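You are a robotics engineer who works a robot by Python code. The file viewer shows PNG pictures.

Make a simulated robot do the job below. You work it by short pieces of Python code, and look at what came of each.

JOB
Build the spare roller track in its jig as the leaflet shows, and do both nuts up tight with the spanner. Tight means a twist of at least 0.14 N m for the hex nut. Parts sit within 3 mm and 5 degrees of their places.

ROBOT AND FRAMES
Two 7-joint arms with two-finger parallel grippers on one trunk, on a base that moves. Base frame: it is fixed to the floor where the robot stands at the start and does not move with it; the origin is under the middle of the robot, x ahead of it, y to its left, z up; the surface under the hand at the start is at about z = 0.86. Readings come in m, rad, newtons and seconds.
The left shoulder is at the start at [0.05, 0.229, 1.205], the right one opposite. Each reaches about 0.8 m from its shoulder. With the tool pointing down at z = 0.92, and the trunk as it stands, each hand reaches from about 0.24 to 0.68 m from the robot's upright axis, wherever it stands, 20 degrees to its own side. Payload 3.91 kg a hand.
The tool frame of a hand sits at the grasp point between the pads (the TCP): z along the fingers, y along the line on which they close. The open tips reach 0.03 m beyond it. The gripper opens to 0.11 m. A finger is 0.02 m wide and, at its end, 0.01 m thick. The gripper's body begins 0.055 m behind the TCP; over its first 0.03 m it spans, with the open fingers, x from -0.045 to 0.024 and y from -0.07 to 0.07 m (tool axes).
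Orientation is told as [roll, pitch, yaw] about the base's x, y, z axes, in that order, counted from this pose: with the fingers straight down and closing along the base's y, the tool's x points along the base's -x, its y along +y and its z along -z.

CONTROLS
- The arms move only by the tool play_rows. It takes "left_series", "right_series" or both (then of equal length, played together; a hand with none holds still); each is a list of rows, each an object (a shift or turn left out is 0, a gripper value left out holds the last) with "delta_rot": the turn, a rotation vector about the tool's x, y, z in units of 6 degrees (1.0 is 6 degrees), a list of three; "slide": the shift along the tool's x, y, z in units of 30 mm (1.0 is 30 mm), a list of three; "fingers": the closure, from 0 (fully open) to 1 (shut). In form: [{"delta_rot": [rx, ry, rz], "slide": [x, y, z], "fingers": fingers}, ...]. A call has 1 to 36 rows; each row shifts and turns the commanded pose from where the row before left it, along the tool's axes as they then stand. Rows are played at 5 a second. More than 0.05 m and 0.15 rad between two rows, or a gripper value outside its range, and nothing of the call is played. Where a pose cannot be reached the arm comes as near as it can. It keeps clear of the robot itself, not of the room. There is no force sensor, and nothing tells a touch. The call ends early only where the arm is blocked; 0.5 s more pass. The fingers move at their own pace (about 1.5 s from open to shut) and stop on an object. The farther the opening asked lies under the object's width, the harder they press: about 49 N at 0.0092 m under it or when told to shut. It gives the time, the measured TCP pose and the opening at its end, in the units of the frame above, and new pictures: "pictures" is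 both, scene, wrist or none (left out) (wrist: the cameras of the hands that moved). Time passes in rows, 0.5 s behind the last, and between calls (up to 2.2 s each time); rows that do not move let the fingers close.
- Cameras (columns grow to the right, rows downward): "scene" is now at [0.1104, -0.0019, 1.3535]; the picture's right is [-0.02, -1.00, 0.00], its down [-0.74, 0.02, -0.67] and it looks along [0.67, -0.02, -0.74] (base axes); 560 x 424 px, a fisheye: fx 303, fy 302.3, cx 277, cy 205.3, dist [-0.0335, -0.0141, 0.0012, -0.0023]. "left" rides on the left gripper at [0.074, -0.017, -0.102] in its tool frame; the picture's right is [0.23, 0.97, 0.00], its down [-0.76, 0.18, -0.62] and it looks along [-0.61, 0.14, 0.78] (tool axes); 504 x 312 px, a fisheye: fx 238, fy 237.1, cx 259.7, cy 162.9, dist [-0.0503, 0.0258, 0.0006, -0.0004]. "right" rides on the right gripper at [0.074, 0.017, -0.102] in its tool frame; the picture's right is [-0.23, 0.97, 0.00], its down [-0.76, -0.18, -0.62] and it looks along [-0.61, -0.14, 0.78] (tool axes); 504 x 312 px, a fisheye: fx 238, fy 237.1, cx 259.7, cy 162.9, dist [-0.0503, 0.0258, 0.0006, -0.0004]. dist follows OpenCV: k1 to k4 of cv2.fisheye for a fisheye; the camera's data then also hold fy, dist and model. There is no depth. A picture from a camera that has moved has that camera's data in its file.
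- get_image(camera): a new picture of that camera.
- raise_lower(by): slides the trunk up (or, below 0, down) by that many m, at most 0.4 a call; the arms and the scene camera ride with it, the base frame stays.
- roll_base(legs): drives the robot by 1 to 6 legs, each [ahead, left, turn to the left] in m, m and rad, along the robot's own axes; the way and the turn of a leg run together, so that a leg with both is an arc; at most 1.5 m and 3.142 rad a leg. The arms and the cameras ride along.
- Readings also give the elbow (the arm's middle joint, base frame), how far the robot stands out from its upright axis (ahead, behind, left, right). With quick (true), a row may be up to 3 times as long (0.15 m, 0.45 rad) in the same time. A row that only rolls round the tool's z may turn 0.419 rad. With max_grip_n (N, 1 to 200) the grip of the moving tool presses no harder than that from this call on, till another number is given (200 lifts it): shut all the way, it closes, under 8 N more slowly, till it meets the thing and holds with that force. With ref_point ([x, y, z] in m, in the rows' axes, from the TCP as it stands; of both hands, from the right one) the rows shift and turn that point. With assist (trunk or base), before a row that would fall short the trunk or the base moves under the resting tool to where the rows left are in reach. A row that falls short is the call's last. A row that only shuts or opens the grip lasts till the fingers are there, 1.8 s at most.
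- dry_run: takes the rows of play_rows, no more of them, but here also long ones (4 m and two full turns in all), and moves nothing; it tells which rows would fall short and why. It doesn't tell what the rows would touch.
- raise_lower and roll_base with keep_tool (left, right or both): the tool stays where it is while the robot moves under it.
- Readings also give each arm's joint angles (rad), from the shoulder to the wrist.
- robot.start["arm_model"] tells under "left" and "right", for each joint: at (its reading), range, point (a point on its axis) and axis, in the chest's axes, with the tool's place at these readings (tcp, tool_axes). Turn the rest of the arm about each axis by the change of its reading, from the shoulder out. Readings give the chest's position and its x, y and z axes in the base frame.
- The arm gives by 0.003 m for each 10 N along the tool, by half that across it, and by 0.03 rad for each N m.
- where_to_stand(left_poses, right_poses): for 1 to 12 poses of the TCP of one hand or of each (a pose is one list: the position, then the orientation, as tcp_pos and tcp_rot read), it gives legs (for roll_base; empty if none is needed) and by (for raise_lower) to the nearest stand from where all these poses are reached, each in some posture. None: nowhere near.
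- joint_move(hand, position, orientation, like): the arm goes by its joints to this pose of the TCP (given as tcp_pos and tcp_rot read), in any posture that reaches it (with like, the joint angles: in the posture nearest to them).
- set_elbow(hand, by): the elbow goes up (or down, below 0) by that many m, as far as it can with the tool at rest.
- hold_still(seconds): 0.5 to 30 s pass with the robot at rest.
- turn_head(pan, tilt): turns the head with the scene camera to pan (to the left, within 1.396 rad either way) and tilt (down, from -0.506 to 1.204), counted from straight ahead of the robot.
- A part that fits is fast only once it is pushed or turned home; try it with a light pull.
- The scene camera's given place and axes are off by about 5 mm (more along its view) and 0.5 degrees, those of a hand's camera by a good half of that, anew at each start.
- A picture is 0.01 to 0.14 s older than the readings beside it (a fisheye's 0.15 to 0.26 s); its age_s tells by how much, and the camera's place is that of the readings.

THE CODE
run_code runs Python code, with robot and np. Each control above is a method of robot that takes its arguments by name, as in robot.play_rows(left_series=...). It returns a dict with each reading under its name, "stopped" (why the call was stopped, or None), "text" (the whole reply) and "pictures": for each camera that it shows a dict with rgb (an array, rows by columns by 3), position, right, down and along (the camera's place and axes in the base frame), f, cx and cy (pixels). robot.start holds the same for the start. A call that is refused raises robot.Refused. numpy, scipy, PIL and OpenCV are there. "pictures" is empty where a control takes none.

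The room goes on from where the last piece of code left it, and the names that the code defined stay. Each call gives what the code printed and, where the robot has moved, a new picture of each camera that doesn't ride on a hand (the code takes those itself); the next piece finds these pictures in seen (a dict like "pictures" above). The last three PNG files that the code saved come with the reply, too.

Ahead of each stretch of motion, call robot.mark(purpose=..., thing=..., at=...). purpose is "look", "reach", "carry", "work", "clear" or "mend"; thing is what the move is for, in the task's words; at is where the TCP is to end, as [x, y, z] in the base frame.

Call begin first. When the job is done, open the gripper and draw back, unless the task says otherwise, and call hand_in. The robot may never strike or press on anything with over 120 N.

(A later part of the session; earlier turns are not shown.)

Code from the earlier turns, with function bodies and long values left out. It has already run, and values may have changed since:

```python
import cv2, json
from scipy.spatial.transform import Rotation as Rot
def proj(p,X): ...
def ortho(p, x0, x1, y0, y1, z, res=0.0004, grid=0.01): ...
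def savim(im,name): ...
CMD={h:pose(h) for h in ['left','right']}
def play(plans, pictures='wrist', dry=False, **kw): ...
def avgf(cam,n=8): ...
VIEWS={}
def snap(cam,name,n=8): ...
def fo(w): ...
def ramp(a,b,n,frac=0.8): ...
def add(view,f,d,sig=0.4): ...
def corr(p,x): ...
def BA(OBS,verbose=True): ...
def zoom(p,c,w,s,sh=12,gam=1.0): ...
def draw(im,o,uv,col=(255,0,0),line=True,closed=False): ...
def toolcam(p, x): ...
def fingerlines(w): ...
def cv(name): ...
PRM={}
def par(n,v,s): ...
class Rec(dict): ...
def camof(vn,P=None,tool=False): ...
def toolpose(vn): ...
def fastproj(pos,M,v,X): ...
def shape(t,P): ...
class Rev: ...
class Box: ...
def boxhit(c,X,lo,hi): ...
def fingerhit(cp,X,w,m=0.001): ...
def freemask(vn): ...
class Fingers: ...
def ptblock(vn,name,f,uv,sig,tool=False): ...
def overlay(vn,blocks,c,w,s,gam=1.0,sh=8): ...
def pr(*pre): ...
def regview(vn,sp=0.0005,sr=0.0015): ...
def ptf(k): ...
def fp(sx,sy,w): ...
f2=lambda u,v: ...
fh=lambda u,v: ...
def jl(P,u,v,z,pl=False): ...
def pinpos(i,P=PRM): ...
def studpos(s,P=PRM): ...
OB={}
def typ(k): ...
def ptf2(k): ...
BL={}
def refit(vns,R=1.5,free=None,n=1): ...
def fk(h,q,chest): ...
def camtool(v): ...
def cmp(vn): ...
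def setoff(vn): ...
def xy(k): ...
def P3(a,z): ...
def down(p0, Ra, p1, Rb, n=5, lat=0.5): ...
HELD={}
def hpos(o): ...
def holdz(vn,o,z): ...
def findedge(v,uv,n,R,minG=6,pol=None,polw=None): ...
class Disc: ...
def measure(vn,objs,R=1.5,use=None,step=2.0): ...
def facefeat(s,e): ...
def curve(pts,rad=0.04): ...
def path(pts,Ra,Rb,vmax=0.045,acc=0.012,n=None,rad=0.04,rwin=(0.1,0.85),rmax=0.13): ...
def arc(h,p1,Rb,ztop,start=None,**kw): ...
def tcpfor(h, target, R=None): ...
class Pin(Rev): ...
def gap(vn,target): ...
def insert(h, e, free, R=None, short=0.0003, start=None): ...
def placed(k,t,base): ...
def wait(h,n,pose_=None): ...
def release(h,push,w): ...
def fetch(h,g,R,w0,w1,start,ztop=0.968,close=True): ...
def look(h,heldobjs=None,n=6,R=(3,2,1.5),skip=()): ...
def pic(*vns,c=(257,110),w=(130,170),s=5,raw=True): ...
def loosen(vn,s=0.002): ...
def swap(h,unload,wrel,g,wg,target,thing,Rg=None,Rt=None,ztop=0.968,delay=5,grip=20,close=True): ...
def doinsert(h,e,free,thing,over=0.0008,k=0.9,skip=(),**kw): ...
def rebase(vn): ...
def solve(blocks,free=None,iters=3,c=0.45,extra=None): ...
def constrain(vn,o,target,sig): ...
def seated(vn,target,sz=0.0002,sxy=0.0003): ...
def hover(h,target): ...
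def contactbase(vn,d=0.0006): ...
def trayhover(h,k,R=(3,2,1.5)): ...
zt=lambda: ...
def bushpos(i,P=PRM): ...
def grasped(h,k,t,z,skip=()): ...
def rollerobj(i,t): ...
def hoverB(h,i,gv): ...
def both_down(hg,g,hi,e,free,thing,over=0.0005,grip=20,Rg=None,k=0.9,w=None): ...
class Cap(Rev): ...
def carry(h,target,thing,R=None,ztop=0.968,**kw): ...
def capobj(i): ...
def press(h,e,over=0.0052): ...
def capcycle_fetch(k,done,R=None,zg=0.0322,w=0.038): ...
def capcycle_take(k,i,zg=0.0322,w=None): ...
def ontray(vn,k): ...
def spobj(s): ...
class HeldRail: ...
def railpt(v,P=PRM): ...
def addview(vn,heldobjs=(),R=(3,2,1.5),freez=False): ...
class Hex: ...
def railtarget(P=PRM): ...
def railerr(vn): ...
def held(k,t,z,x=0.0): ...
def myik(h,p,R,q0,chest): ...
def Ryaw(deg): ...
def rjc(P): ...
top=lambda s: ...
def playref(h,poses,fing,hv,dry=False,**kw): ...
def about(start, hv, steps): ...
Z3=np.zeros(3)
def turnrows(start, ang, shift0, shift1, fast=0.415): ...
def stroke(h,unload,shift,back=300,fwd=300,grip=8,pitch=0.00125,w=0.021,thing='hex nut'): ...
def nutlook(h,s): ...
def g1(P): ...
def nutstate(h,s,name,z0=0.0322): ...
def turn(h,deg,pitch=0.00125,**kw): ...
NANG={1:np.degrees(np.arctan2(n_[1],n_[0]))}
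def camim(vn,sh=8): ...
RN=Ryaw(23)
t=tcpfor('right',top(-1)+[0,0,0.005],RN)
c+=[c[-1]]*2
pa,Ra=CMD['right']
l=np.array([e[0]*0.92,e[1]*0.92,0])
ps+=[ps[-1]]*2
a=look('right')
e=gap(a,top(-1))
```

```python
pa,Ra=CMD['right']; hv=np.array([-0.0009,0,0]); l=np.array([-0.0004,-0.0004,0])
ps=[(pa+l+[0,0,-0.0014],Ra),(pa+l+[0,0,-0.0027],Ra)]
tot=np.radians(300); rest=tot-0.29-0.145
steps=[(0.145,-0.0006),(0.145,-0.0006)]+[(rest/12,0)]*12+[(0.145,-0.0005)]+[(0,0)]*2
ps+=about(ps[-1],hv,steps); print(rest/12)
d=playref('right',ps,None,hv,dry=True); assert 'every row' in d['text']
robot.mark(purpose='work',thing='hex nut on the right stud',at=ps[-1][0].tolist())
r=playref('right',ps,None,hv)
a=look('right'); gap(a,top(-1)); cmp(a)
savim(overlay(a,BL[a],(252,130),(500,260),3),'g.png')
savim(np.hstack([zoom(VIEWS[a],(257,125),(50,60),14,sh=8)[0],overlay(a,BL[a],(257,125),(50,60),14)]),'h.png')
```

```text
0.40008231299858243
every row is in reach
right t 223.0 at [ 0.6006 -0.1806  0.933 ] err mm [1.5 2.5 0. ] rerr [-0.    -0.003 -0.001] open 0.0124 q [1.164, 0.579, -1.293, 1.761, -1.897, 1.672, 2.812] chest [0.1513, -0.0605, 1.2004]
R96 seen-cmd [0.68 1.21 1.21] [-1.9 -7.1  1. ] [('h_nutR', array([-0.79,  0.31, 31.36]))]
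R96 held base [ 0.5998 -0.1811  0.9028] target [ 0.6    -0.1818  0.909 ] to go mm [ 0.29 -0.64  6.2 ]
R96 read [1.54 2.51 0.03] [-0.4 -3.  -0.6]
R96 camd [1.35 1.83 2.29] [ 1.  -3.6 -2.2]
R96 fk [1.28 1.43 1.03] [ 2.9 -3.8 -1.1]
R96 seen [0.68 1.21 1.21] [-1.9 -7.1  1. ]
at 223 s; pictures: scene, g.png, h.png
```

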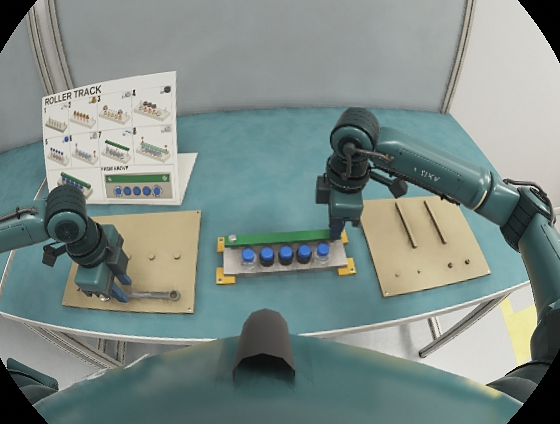

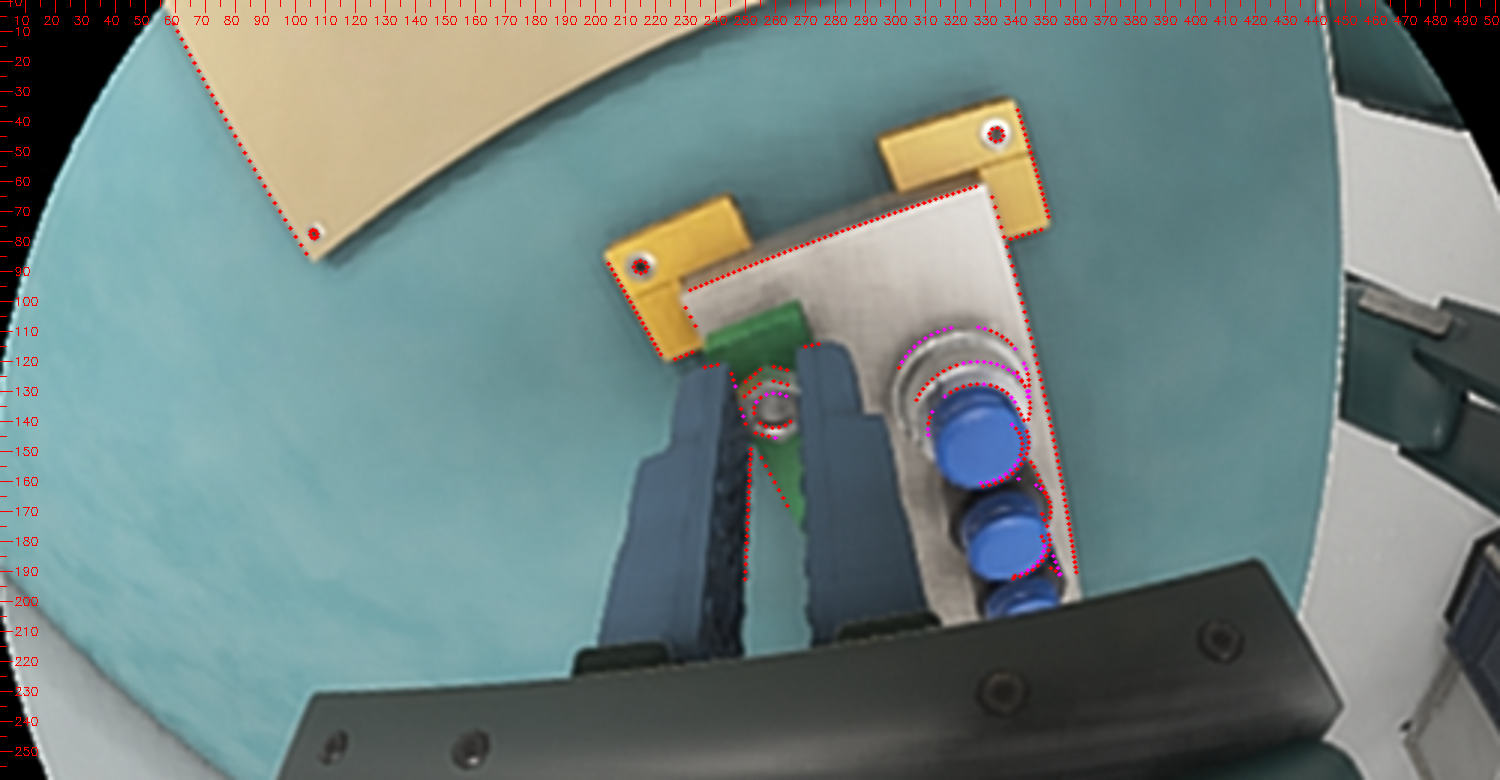

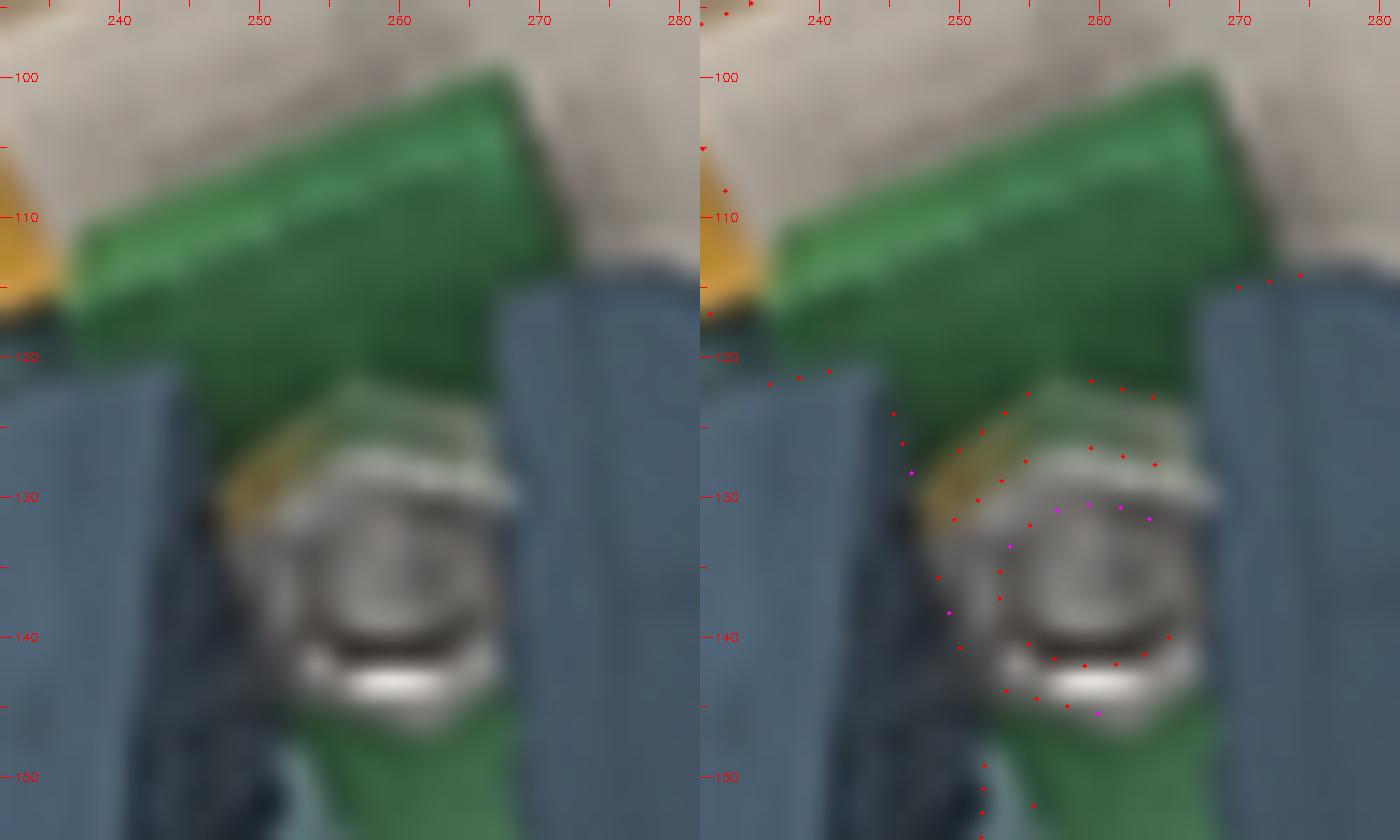

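```python
r=stroke('right',np.array([0,0,0.0009]),np.array([0.0002,0.0004,0.0005]),grip=8,thing='hex nut on the right stud')
a=nutstate('right',-1,'nutR2')
p,R=toolpose(a); sh=np.array([*(0.5*(studpos(-1)-p)[:2]),-0.0001]); print(sh*1e3)
if r['right_opening']<0.0131 and np.abs(sh).max()<0.001:
    r=stroke('right',Z3,sh,grip=8,thing='hex nut on the right stud')
    a=nutstate('right',-1,'nutR3')
```

```text
every row is in reach
right t 231.1 at [ 0.601  -0.1808  0.9339] err mm [1.7 1.9 0.6] rerr [-0.003 -0.007  0.002] open 0.0128 q [1.157, 0.576, -1.288, 1.761, -1.908, 1.677, 2.81] chest [0.1515, -0.0607, 1.2003]
R97 seen-cmd [ 0.53  1.   -0.04] [-5.4 -8.9  2.7] [('h_nutR2', array([-1.03,  0.11, 32.2 ]))]
tool [ 0.5998 -0.1817  0.9333] stud in tool [-0.09  0.05 31.3 ] nut in tool [-1.03  0.11 32.2 ] => nut depth 30.50 bottom z 0.9028 ang 89.5 open 0.0128
[ 0.122  -0.0353 -0.1   ]
every row is in reach
right t 238.9 at [ 0.6016 -0.1804  0.9331] err mm [2.2 2.3 0.9] rerr [-0.001 -0.001 -0.001] open 0.0128 q [1.164, 0.574, -1.293, 1.756, -1.897, 1.676, 2.81] chest [0.1519, -0.0602, 1.2]
R98 seen-cmd [0.93 1.46 0.72] [-2.9 -4.2  1.7] [('h_nutR3', array([-0.17,  0.19, 32.2 ]))]
tool [ 0.6003 -0.1813  0.9329] stud in tool [ 0.46  0.35 30.92] nut in tool [-0.17  0.19 32.2 ] => nut depth 31.06 bottom z 0.9018 ang 87.6 open 0.0128
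at 239 s; pictures: scene, h.png
```

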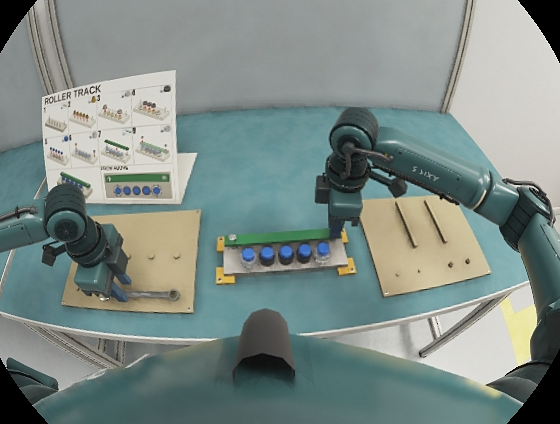

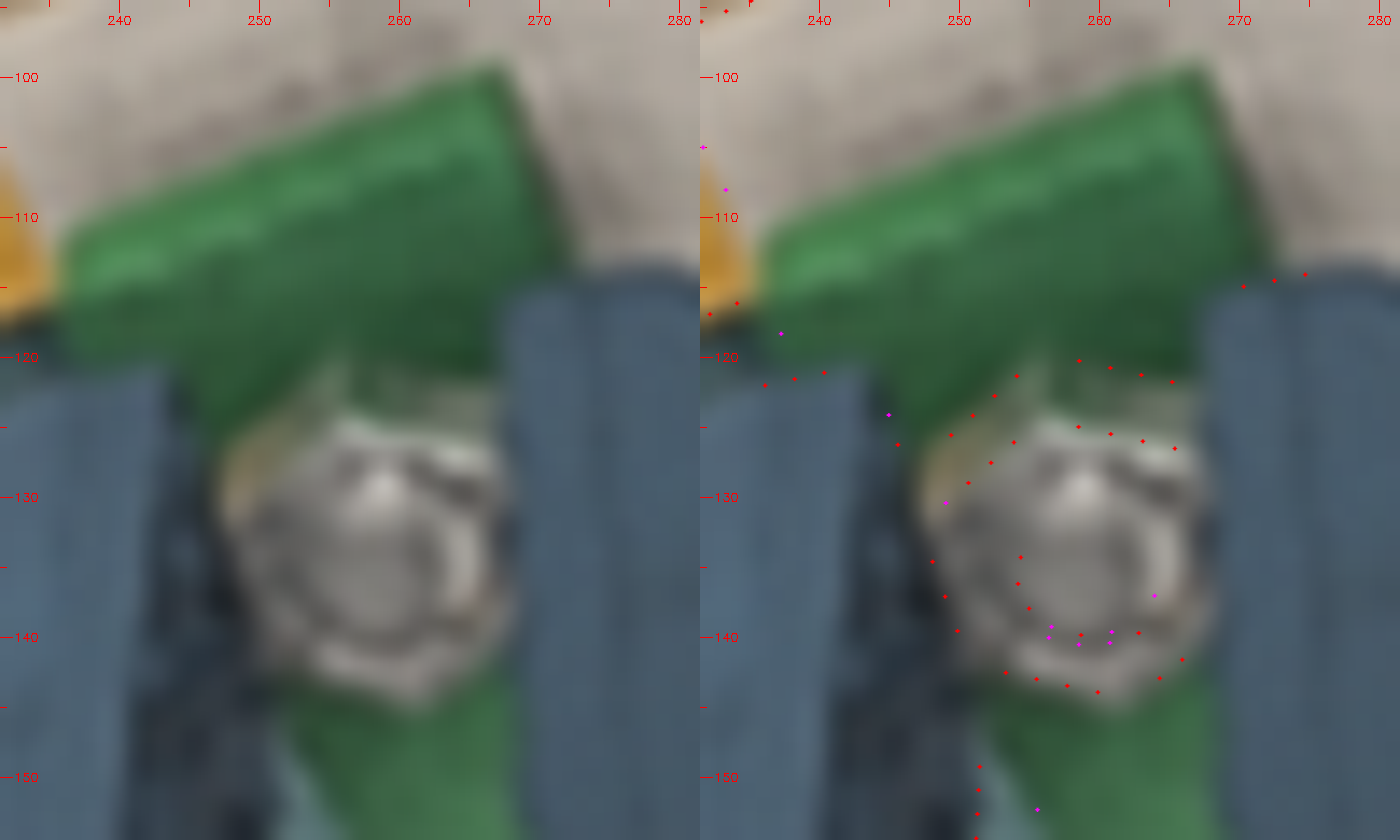

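```python
r=stroke('right',Z3,np.array([-0.0001,-0.0003,0.0003]),grip=4,w=0.020,thing='hex nut on the right stud')
a=nutstate('right',-1,'nutR4')
p,R=toolpose(a); sh=np.array([*(0.5*(studpos(-1)-p)[:2]),0.0]); print(sh*1e3)
if r['right_opening']<0.0131 and np.abs(sh).max()<0.001 and abs(np.degrees(PRM['h_nutR4_a'])-90)<5:
    r=stroke('right',Z3,sh,fwd=135,grip=3,w=0.020,thing='hex nut on the right stud'); done=135
    while r['right_opening']<0.0132 and done<295:
        st=min(50,300-done); r=turn('right',st); done+=st
    print('turned',done)
    a=nutstate('right',-1,'nutR5')
```

```text
every row is in reach
right t 246.7 at [ 0.6008 -0.1813  0.9298] err mm [ 1.5  1.7 -1.6] rerr [-0.    -0.001 -0.001] open 0.0129 q [1.157, 0.578, -1.292, 1.754, -1.902, 1.67, 2.806] chest [0.1513, -0.0594, 1.201]
R99 seen-cmd [0.87 0.87 0.3 ] [ 0.3 -5.1  1.9] [('h_nutR4', array([-0.76,  0.07, 32.2 ]))]
tool [ 0.6002 -0.1822  0.9317] stud in tool [-0.34  0.31 29.75] nut in tool [-0.76  0.07 32.2 ] => nut depth 31.44 bottom z 0.9003 ang 88.9 open 0.0129
[-0.0559  0.194   0.    ]
every row is in reach
right t 253.5 at [ 0.6012 -0.1801  0.9305] err mm [ 2.   2.8 -0.5] rerr [ 0.006 -0.003  0.002] open 0.0128 q [1.321, 0.6, -1.503, 1.756, -1.789, 1.531, -0.035] chest [0.1517, -0.0603, 1.2001]
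right t 254.9 at [ 0.6011 -0.1812  0.9308] err mm [ 1.9  1.7 -0. ] rerr [ 0.006 -0.002 -0.003] open 0.0129 q [1.279, 0.6, -1.454, 1.754, -1.815, 1.559, 0.831] chest [0.1507, -0.0607, 1.2024]
right t 256.4 at [ 0.6001 -0.1808  0.9302] err mm [ 0.9  2.1 -0.4] rerr [ 0.004 -0.    -0.004] open 0.0147 q [1.248, 0.597, -1.408, 1.759, -1.834, 1.592, 1.7] chest [0.152, -0.0594, 1.1994]
turned 235
R100 seen-cmd [ 0.29  1.51 -0.08] [ 7.3 -2.5  2.1] [('h_nutR5', array([ 0.6 ,  0.24, 32.2 ]))]
tool [ 0.5995 -0.1813  0.9305] stud in tool [ 0.73  0.32 28.56] nut in tool [ 0.6   0.24 32.2 ] => nut depth 31.97 bottom z 0.8986 ang 104.9 open 0.0147
at 256 s; pictures: scene, h.png
```

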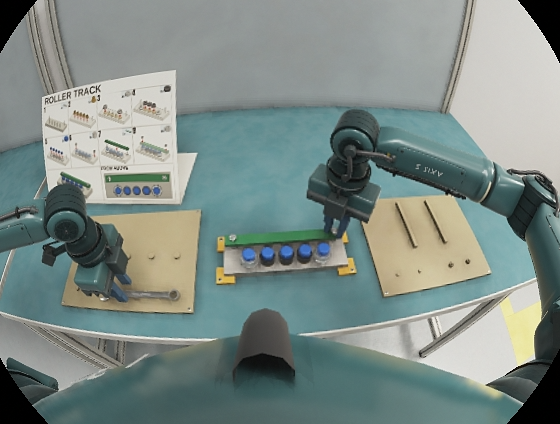

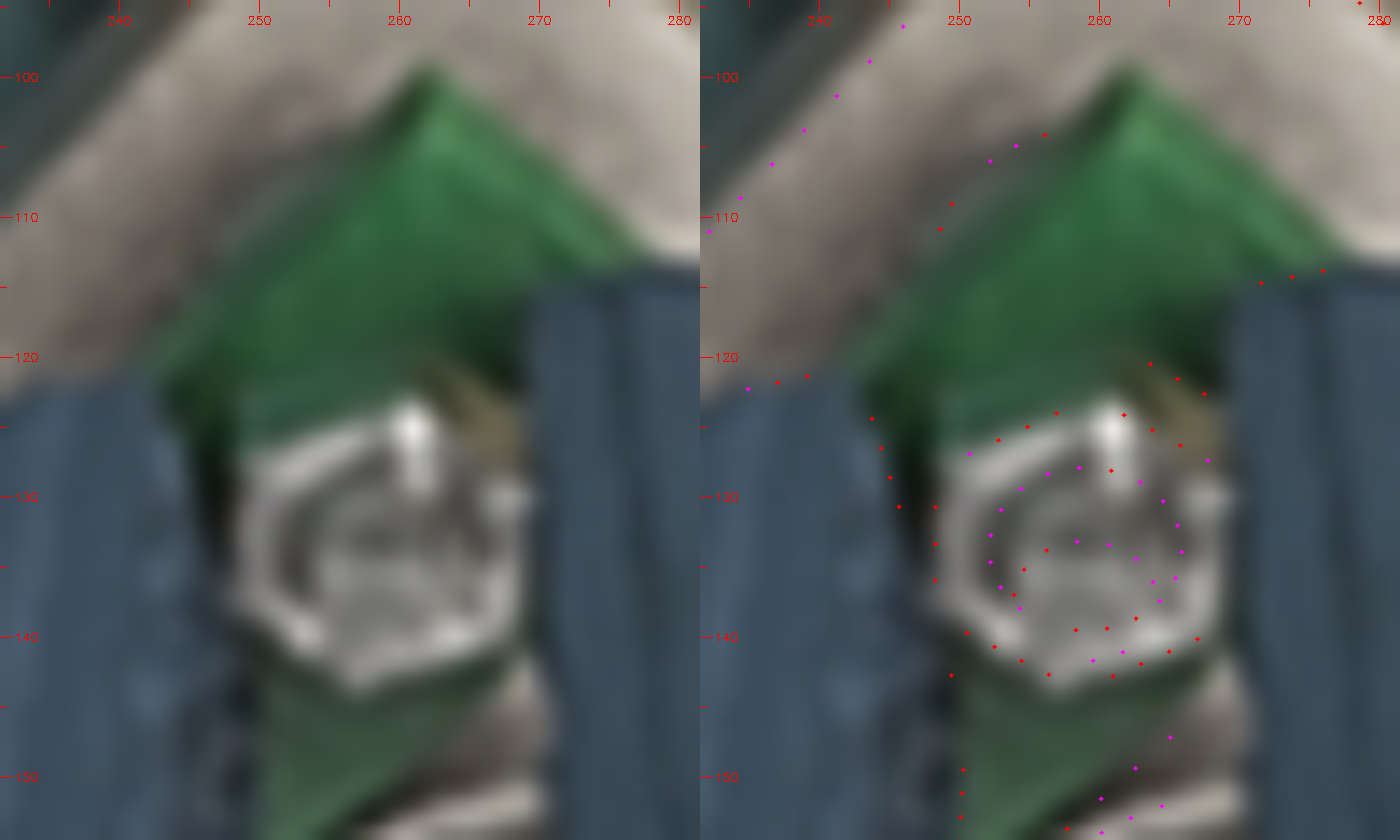

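```python
p,R=toolpose(a); a_=PRM['h_nutR5_a']; n_=R@np.array([np.cos(a_),np.sin(a_),0]); NANG[-1]=np.degrees(np.arctan2(n_[1],n_[0])); print('flat normal',NANG[-1],NANG[-1]%60)
par('nutRJ_a',np.radians(NANG[-1]),0.05)
OB['nutRJ']=Hex('nutRJ',lambda P:studpos(-1,P)+np.array([0,0,P['nutJ_z']]),lambda P:P['nutRJ_a'])
HELD['left']=None; b=look('left',[]); cmp(b)
ims=[ortho(camim(vn),0.455,0.495,0.238,0.282,0.8745,res=0.0001,grid=0.005) for vn in [b,'L73','L45','L7','L60','L72']]
savim(np.vstack([np.hstack(ims[:3]),np.hstack(ims[3:])]),'g.png')
savim(ortho(camim(b),0.455,0.505,0.13,0.290,0.876,res=0.00012),'h.png')
savim(overlay(b,BL[b],(252,130),(500,260),3),'i.png')
```

```text
flat normal -136.79523835154626 43.20476164845374
L101 seen-cmd [0.14 0.78 0.33] [-1.3 -1.7  3.1] []
L101 read [ 0.2   2.5  -0.65] [ 0.1 -3.   3.4]
L101 camd [0.54 1.09 1.02] [-0.6 -6.3  3.9]
L101 fk [0.96 0.93 0.23] [-2.  -5.4  3. ]
L101 seen [0.14 0.78 0.33] [-1.3 -1.7  3.1]
at 256 s; pictures: g.png, h.png, i.png
```

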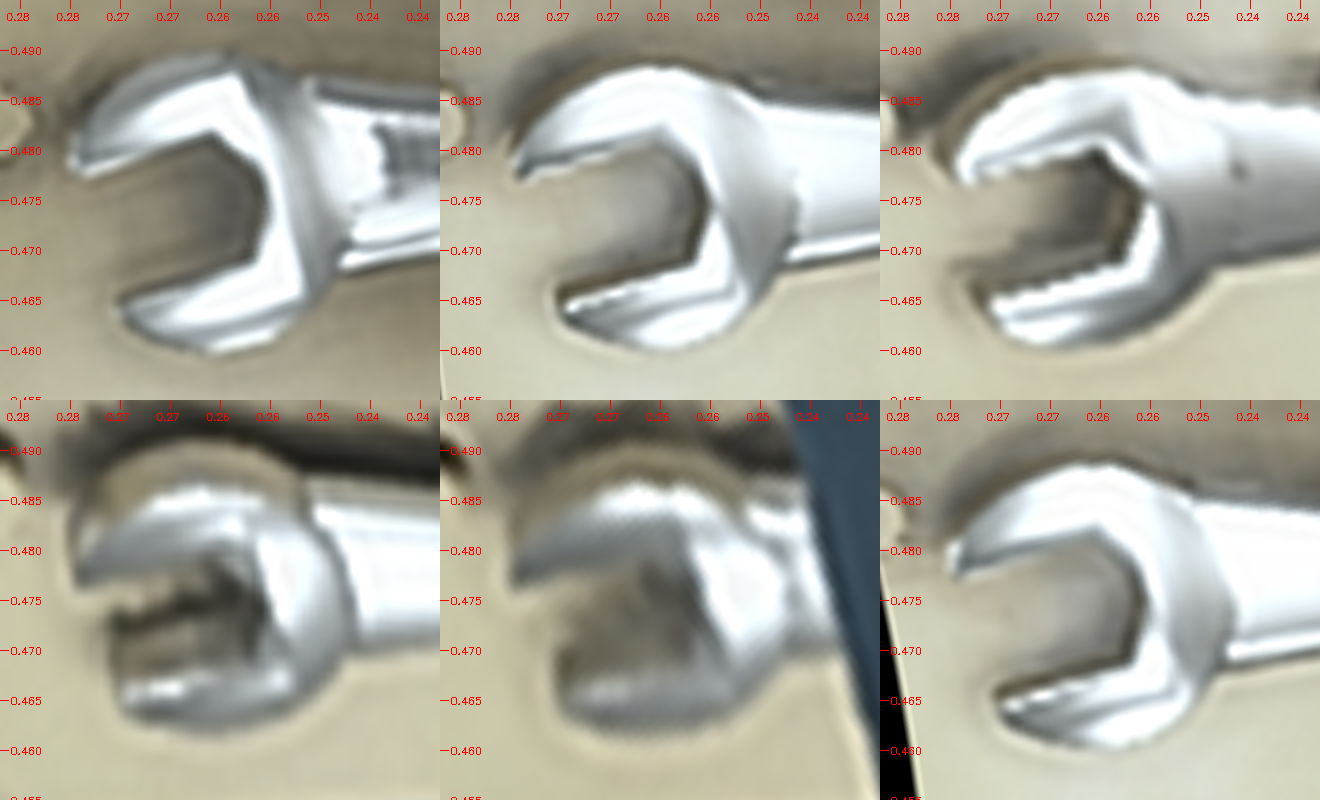

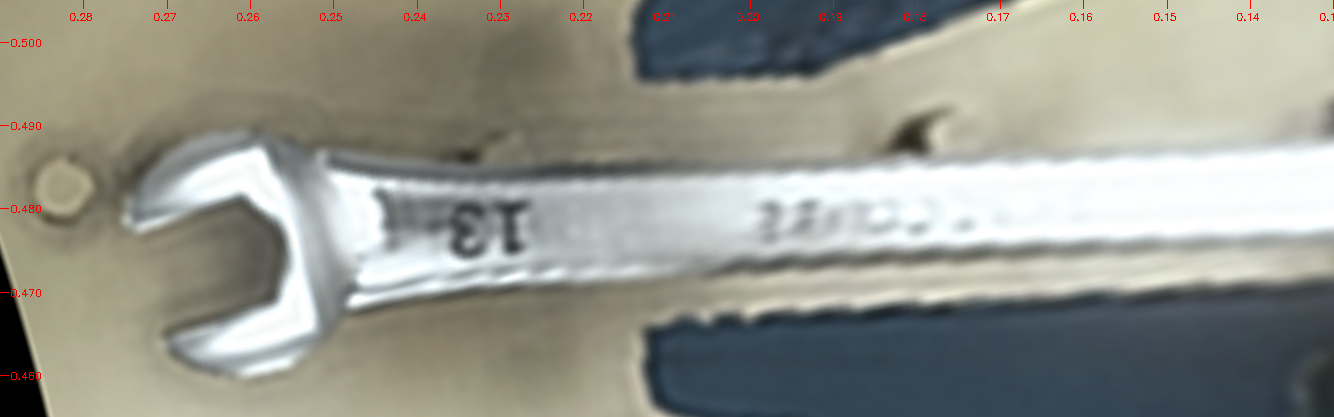

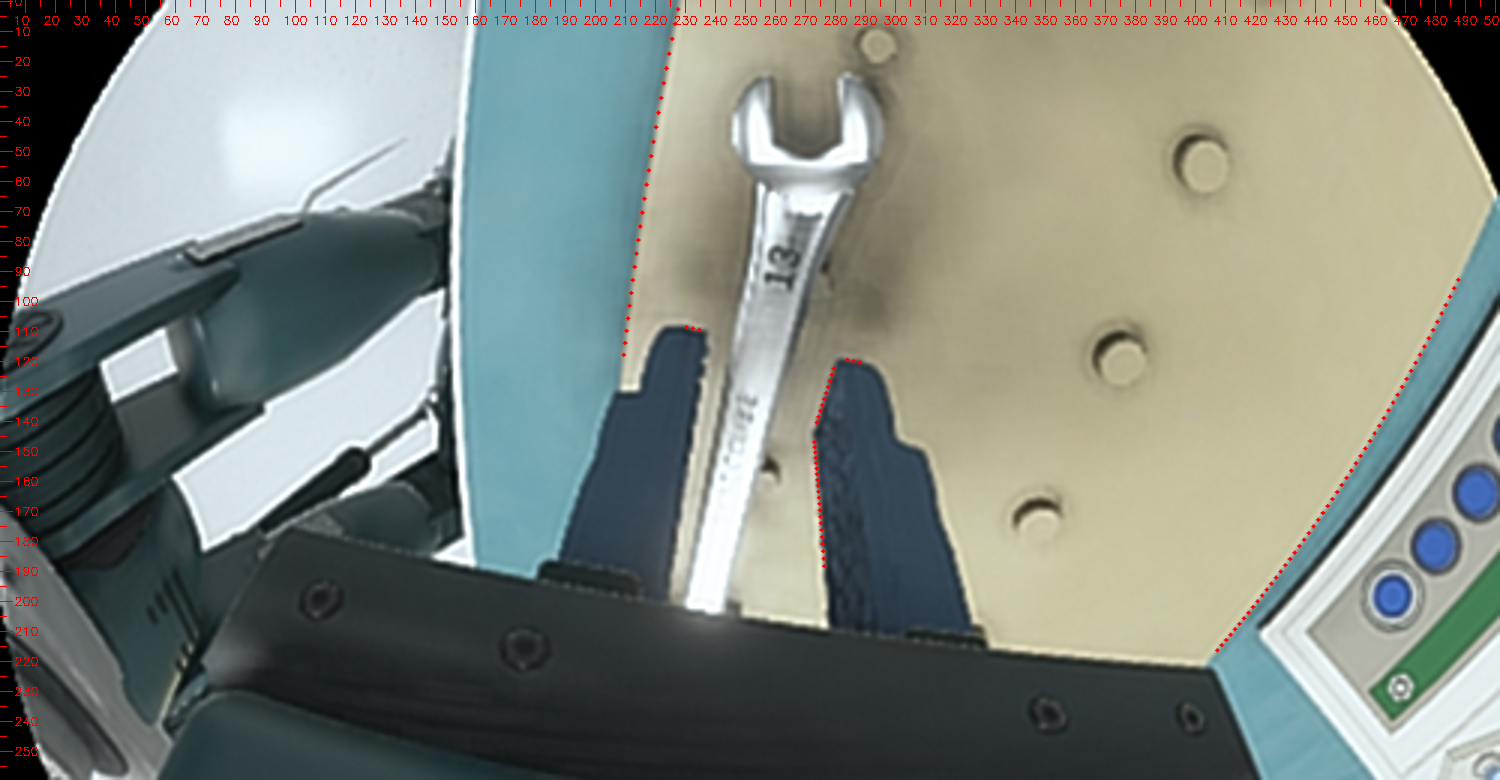

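```python
from scipy.ndimage import gaussian_filter as gf
def patch(vn,x0,x1,y0,y1,z):
    im=ortho(camim(vn,4),x0,x1,y0,y1,z,res=0.0002,grid=0).astype(float).mean(2); return gf(im,1.2)-gf(im,7)
for name,box,vns in [('13',(0.474,0.482,0.224,0.239),['L7','L45','L73','L69','L72']),('txt',(0.476,0.4825,0.165,0.203),['L7','L14','L69','L73'])]:
    for vn in vns:
        zs=np.arange(0.870,0.883,0.00025); sc=[np.corrcoef(patch(b,*box,z).ravel(),patch(vn,*box,z).ravel())[0,1] for z in zs]
        print(name,vn,'z %.4f'%zs[np.argmax(sc)],'ncc %.2f'%max(sc))
savim(zoom(VIEWS['L7'],(85,115),(130,220),6,sh=8)[0],'g.png')
savim(np.vstack([zoom(seen['scene']|{'flt':avgf('scene',8)['flt']},(140,290),(100,50),10,sh=8)[0],zoom(VIEWS['S2'],(140,290),(100,50),10,sh=8)[0]]),'h.png')
savim(zoom(VIEWS['L14'],(115,110),(110,130),8,sh=8)[0],'i.png')
```

```text
13 L7 z 0.8812 ncc 0.35
13 L45 z 0.8780 ncc 0.38
13 L73 z 0.8780 ncc 0.72
13 L69 z 0.8770 ncc 0.64
13 L72 z 0.8775 ncc 0.72
txt L7 z 0.8745 ncc 0.26
txt L14 z 0.8767 ncc 0.18
txt L69 z 0.8782 ncc 0.23
txt L73 z 0.8782 ncc 0.40
at 256 s; pictures: g.png, h.png, i.png
```

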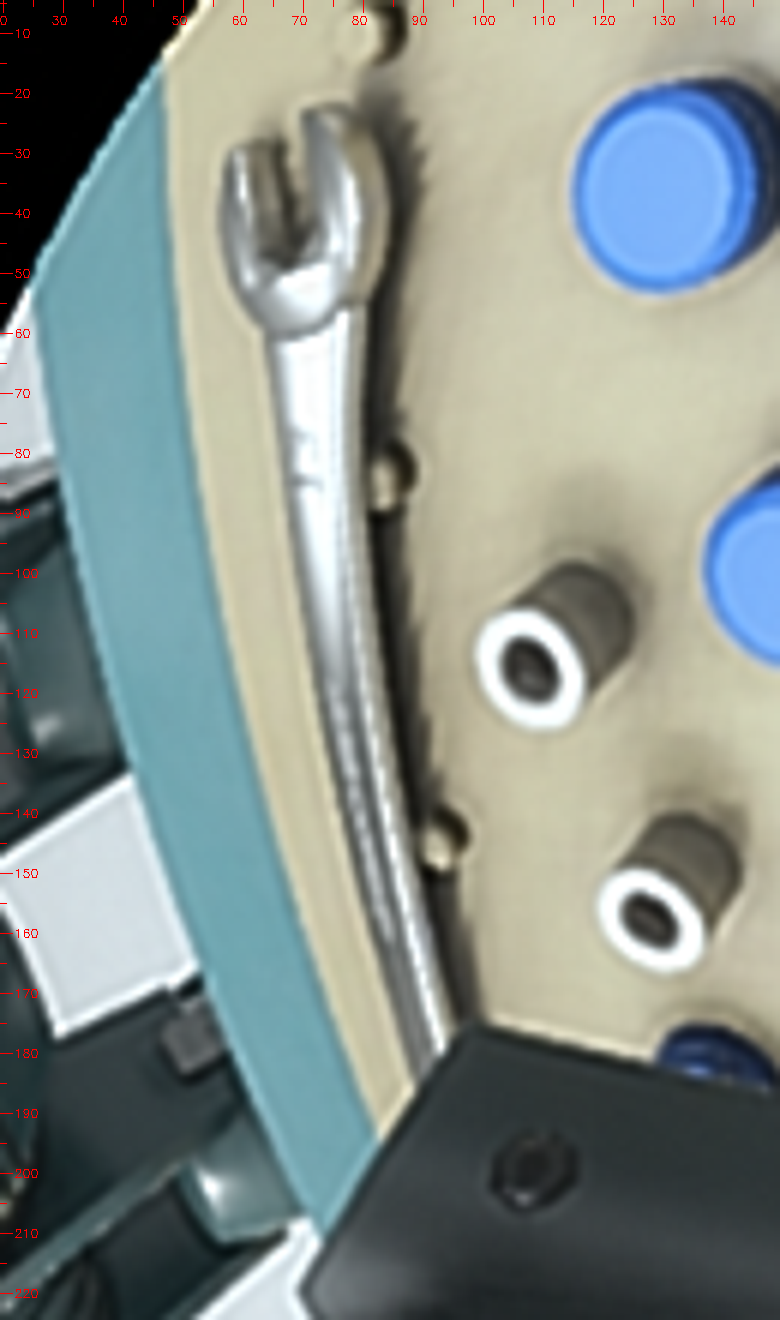

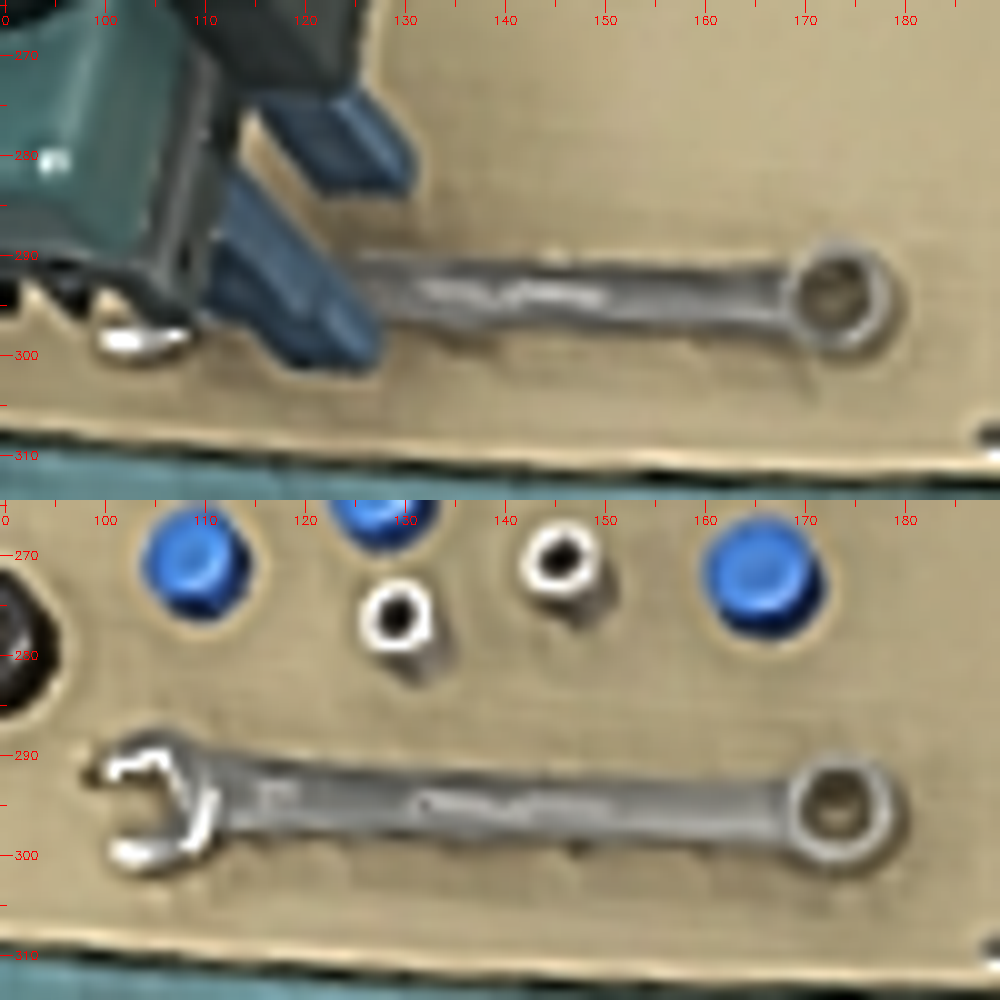

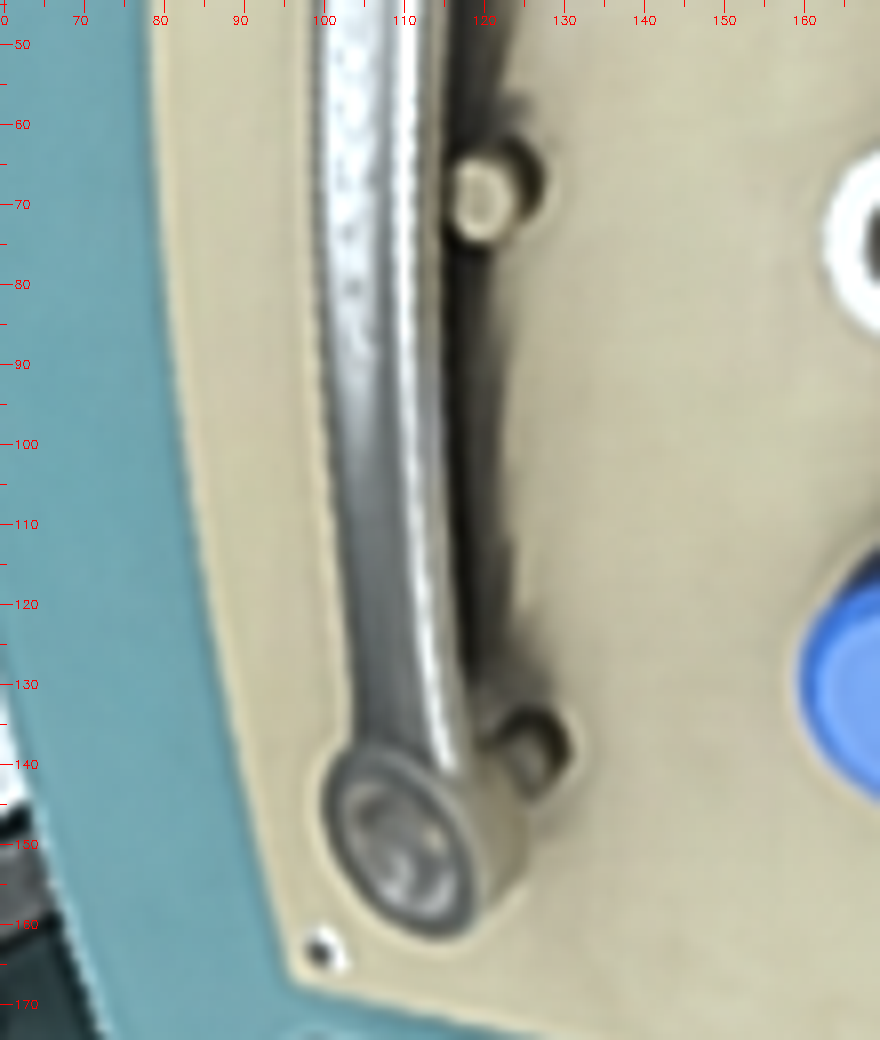

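```python
def planeim(vn,O,U,V,us,vs,sh=6):
    c=camim(vn,sh); Ug,Vg=np.meshgrid(us,vs); X=O+Ug[...,None]*U+Vg[...,None]*V
    uv=proj(c,X.reshape(-1,3)).reshape(Ug.shape+(2,)).astype(np.float32)
    return cv2.remap(c['rgb'],uv[...,0],uv[...,1],cv2.INTER_CUBIC)
sa=np.radians(-74.3); U=np.array([np.cos(sa),np.sin(sa),0]); V=np.array([-np.sin(sa),np.cos(sa),0])
O=np.array([0.4742,0.2622,0.8745])
us=np.arange(-0.016,0.020,0.00008); vs=np.arange(0.020,-0.020,-0.00008)
def grid(im):
    im=im.copy()
    for v in range(-18,19,2):
        i=int(round((0.020-v*1e-3)/0.00008)); cv2.line(im,(0,i),(10,i),(255,0,0),1); cv2.putText(im,str(v),(12,i+4),0,0.35,(255,0,0),1)
        for j in range(75,im.shape[1],50): im[i,j]=(255,0,0)
    for u in range(-14,19,4):
        j=int(round((u*1e-3+0.016)/0.00008)); cv2.line(im,(j,0),(j,8),(255,0,0),1); cv2.putText(im,str(u),(j-8,20),0,0.35,(255,0,0),1)
    return im
vns=[b,'L73','L45','L7','L60','L43']
for vn in vns:
    d=camof(vn)['position']-O; print(vn,'du/dz %.2f dv/dz %.2f'%(d@U/d[2],d@V/d[2]))
ims=[grid(planeim(vn,O,U,V,us,vs)) for vn in vns]
savim(np.vstack([np.hstack(ims[:3]),np.hstack(ims[3:])]),'g.png')
# other oblique views of the spanner
for vn in VIEWS:
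    try:
        c=camof(vn); uv=proj(c,np.array([O,[0.4825,0.1135,0.879],[0.479,0.2,0.876]])); d=c['position']-O
        ok=[(40<u<470 and 0<v<185) for u,v in uv]
        if any(ok) and np.linalg.norm(d)<0.33: print(vn,ok,d.round(2),end='; ')
    except Exception: pass
```

```text
L101 du/dz -0.16 dv/dz -0.04
L73 du/dz -0.13 dv/dz 0.22
L45 du/dz -0.50 dv/dz 0.45
L7 du/dz 0.01 dv/dz 0.99
L60 du/dz 0.13 dv/dz 0.88
L43 du/dz -0.44 dv/dz 0.38
L3 [np.True_, np.False_, np.True_] [0.12 0.17 0.2 ]; L4 [np.True_, np.False_, np.False_] [0.13 0.16 0.13]; L7 [np.True_, np.False_, np.True_] [0.13 0.03 0.13]; L14 [np.False_, np.True_, np.True_] [ 0.09 -0.04  0.13]; L16 [np.False_, np.True_, np.True_] [ 0.09 -0.04  0.13]; L22 [np.False_, np.True_, np.True_] [ 0.15 -0.04  0.15]; L25 [np.False_, np.True_, np.True_] [ 0.15 -0.04  0.13]; L31 [np.True_, np.False_, np.True_] [0.1  0.1  0.15]; L33 [np.True_, np.False_, np.False_] [0.1  0.1  0.13]; L39 [np.True_, np.False_, np.False_] [0.01 0.12 0.15]; L40 [np.True_, np.False_, np.False_] [0.01 0.12 0.13]; L43 [np.True_, np.False_, np.True_] [0.04 0.08 0.15]; L45 [np.True_, np.False_, np.False_] [0.04 0.08 0.13]; L56 [np.True_, np.False_, np.True_] [0.14 0.09 0.15]; L57 [np.True_, np.False_, np.True_] [0.14 0.1  0.13]; L60 [np.True_, np.False_, np.False_] [0.13 0.02 0.15]; L61 [np.True_, np.False_, np.False_] [0.13 0.01 0.13]; L64 [np.False_, np.True_, np.True_] [ 0.04 -0.05  0.15]; L65 [np.False_, np.True_, np.True_] [ 0.04 -0.05  0.13]; L68 [np.False_, np.True_, np.True_] [ 0.04 -0.01  0.15]; L69 [np.False_, np.False_, np.True_] [ 0.04 -0.01  0.13]; L72 [np.True_, np.False_, np.True_] [0.02 0.02 0.15]; L73 [np.True_, np.False_, np.True_] [0.02 0.02 0.13]; L81 [np.False_, np.True_, np.False_] [ 0.08 -0.05  0.13]; L90 [np.False_, np.True_, np.False_]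 [ 0.16 -0.19  0.16]; L93 [np.True_, np.False_, np.True_] [-0.01  0.02  0.14]; L101 [np.True_, np.False_, np.True_] [-0.01  0.02  0.14];
at 256 s; pictures: g.png
```

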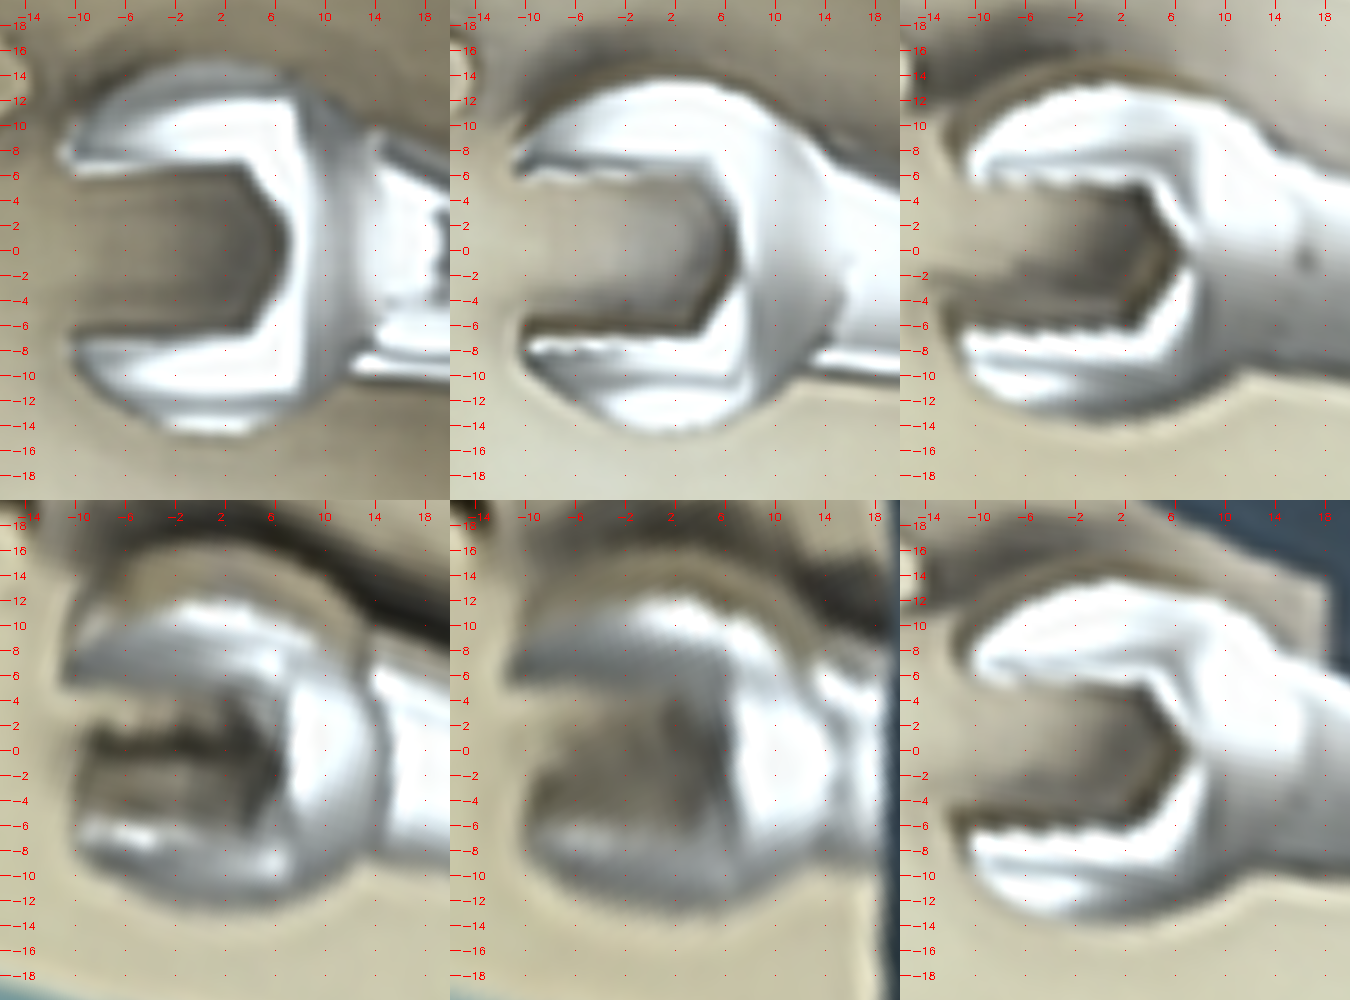

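```python
nS=np.array([-0.180,0.0242,1.0]); nS/=np.linalg.norm(nS)
sd=np.array([np.cos(np.radians(-87.7)),np.sin(np.radians(-87.7)),0]); sd[2]=-(sd[:2]@nS[:2])/nS[2]; sd/=np.linalg.norm(sd)
RG=np.column_stack([-sd,np.cross(-nS,-sd),-nS]); print(RG.round(3),np.linalg.det(RG))
cS=np.array([0.4789,0.2072,0.8746]); gS=cS+nS*(0.030-0.0027); print(gS)
rebase(b); pl,Rl=CMD['left']
rv=Rot.from_matrix(Rl.T@RG).as_rotvec()
tip0=pl+Rl@np.array([0,0,0.03]); tip1=gS+RG@np.array([0,0,0.03]); print(tip0,tip1)
A=[]
for lr,hh in [(0.3,0.9),(0.7,0.68),(1,0.42),(1,0.18),(1,0.04),(1,0)]:
    Rk=Rl@Rot.from_rotvec(rv*lr).as_matrix(); H=tip0[2]-tip1[2]
    tp=tip1+nS*H*hh/nS[2]; tp=tp+(1-lr)*(tip0-(tip1+nS*H/nS[2])); A.append((tp-Rk@np.array([0,0,0.03]),Rk))
FA=[fo(0.020)]+[None]*5
pr_,Rr=CMD['right']; park=np.array([0.52,-0.42,0.99])
B=[(pr_+[0,0,0.0003],Rr)]*2; FB=[fo(0.028),None]
B2=arc('right',park,Rr,0.99,start=B[-1],rad=0.04); B+=B2; FB+=[None]*len(B2)
plan={'left':(A,FA),'right':(B,FB)}; print(len(B),[q[0].round(3).tolist() for q in B])
d=play(plan,dry=True); assert 'every row' in d['text']
robot.mark(purpose='reach',thing='spanner',at=gS.tolist())
r=play(plan,pictures=None,max_grip_n=30)
HELD['right']=None
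b=look('left',[]); cmp(b)
savim(overlay(b,BL[b],(252,130),(500,260),3),'g.png')
savim(zoom(VIEWS[b],(257,110),(130,210),6,sh=8)[0],'h.png')
```

```text
[[-0.04   0.983  0.177]
 [ 0.999  0.045 -0.024]
 [-0.031  0.176 -0.984]] 0.9999999999999999
[0.4741 0.2079 0.9015]
[0.4796 0.2088 0.8863] [0.4794 0.2071 0.8719]
13 [[0.599, -0.183, 0.931], [0.599, -0.183, 0.931], [0.599, -0.183, 0.939], [0.599, -0.183, 0.957], [0.595, -0.196, 0.983], [0.582, -0.233, 0.99], [0.569, -0.272, 0.99], [0.556, -0.311, 0.99], [0.543, -0.35, 0.99], [0.533, -0.38, 0.99], [0.526, -0.402, 0.99], [0.522, -0.415, 0.99], [0.52, -0.42, 0.99]]
every row is in reach
left t 259.3 at [0.4738 0.206  0.9019] rot [ 0.174 -0.033 -1.529] err mm [-0.3 -1.9  0.4] rerr [-0.002  0.003  0.002] open 0.0206 q [1.337, 1.3, -1.787, 2.367, 1.047, -1.218, -0.36]
right t 259.3 at [ 0.5228 -0.4177  0.9884] rot [-0.001  0.002  2.589] err mm [ 2.8  2.3 -1.6] rerr [-0.    -0.002  0.006] open 0.0274 q [1.211, 1.386, -1.246, 2.072, -1.642, 1.574, 1.23]
L102 seen-cmd [-0.52 -0.97  0.21] [-1.   5.2  0.5] []
L102 read [-0.27 -1.85  0.44] [-1.7  2.9  1.6]
L102 camd [-0.61 -0.67 -0.08] [-0.   2.1  1.4]
L102 fk [ 0.54 -1.34 -0.18] [-1.7  3.6 -0.3]
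L102 seen [-0.52 -0.97  0.21] [-1.   5.2  0.5]
at 259 s; pictures: scene, g.png, h.png
```

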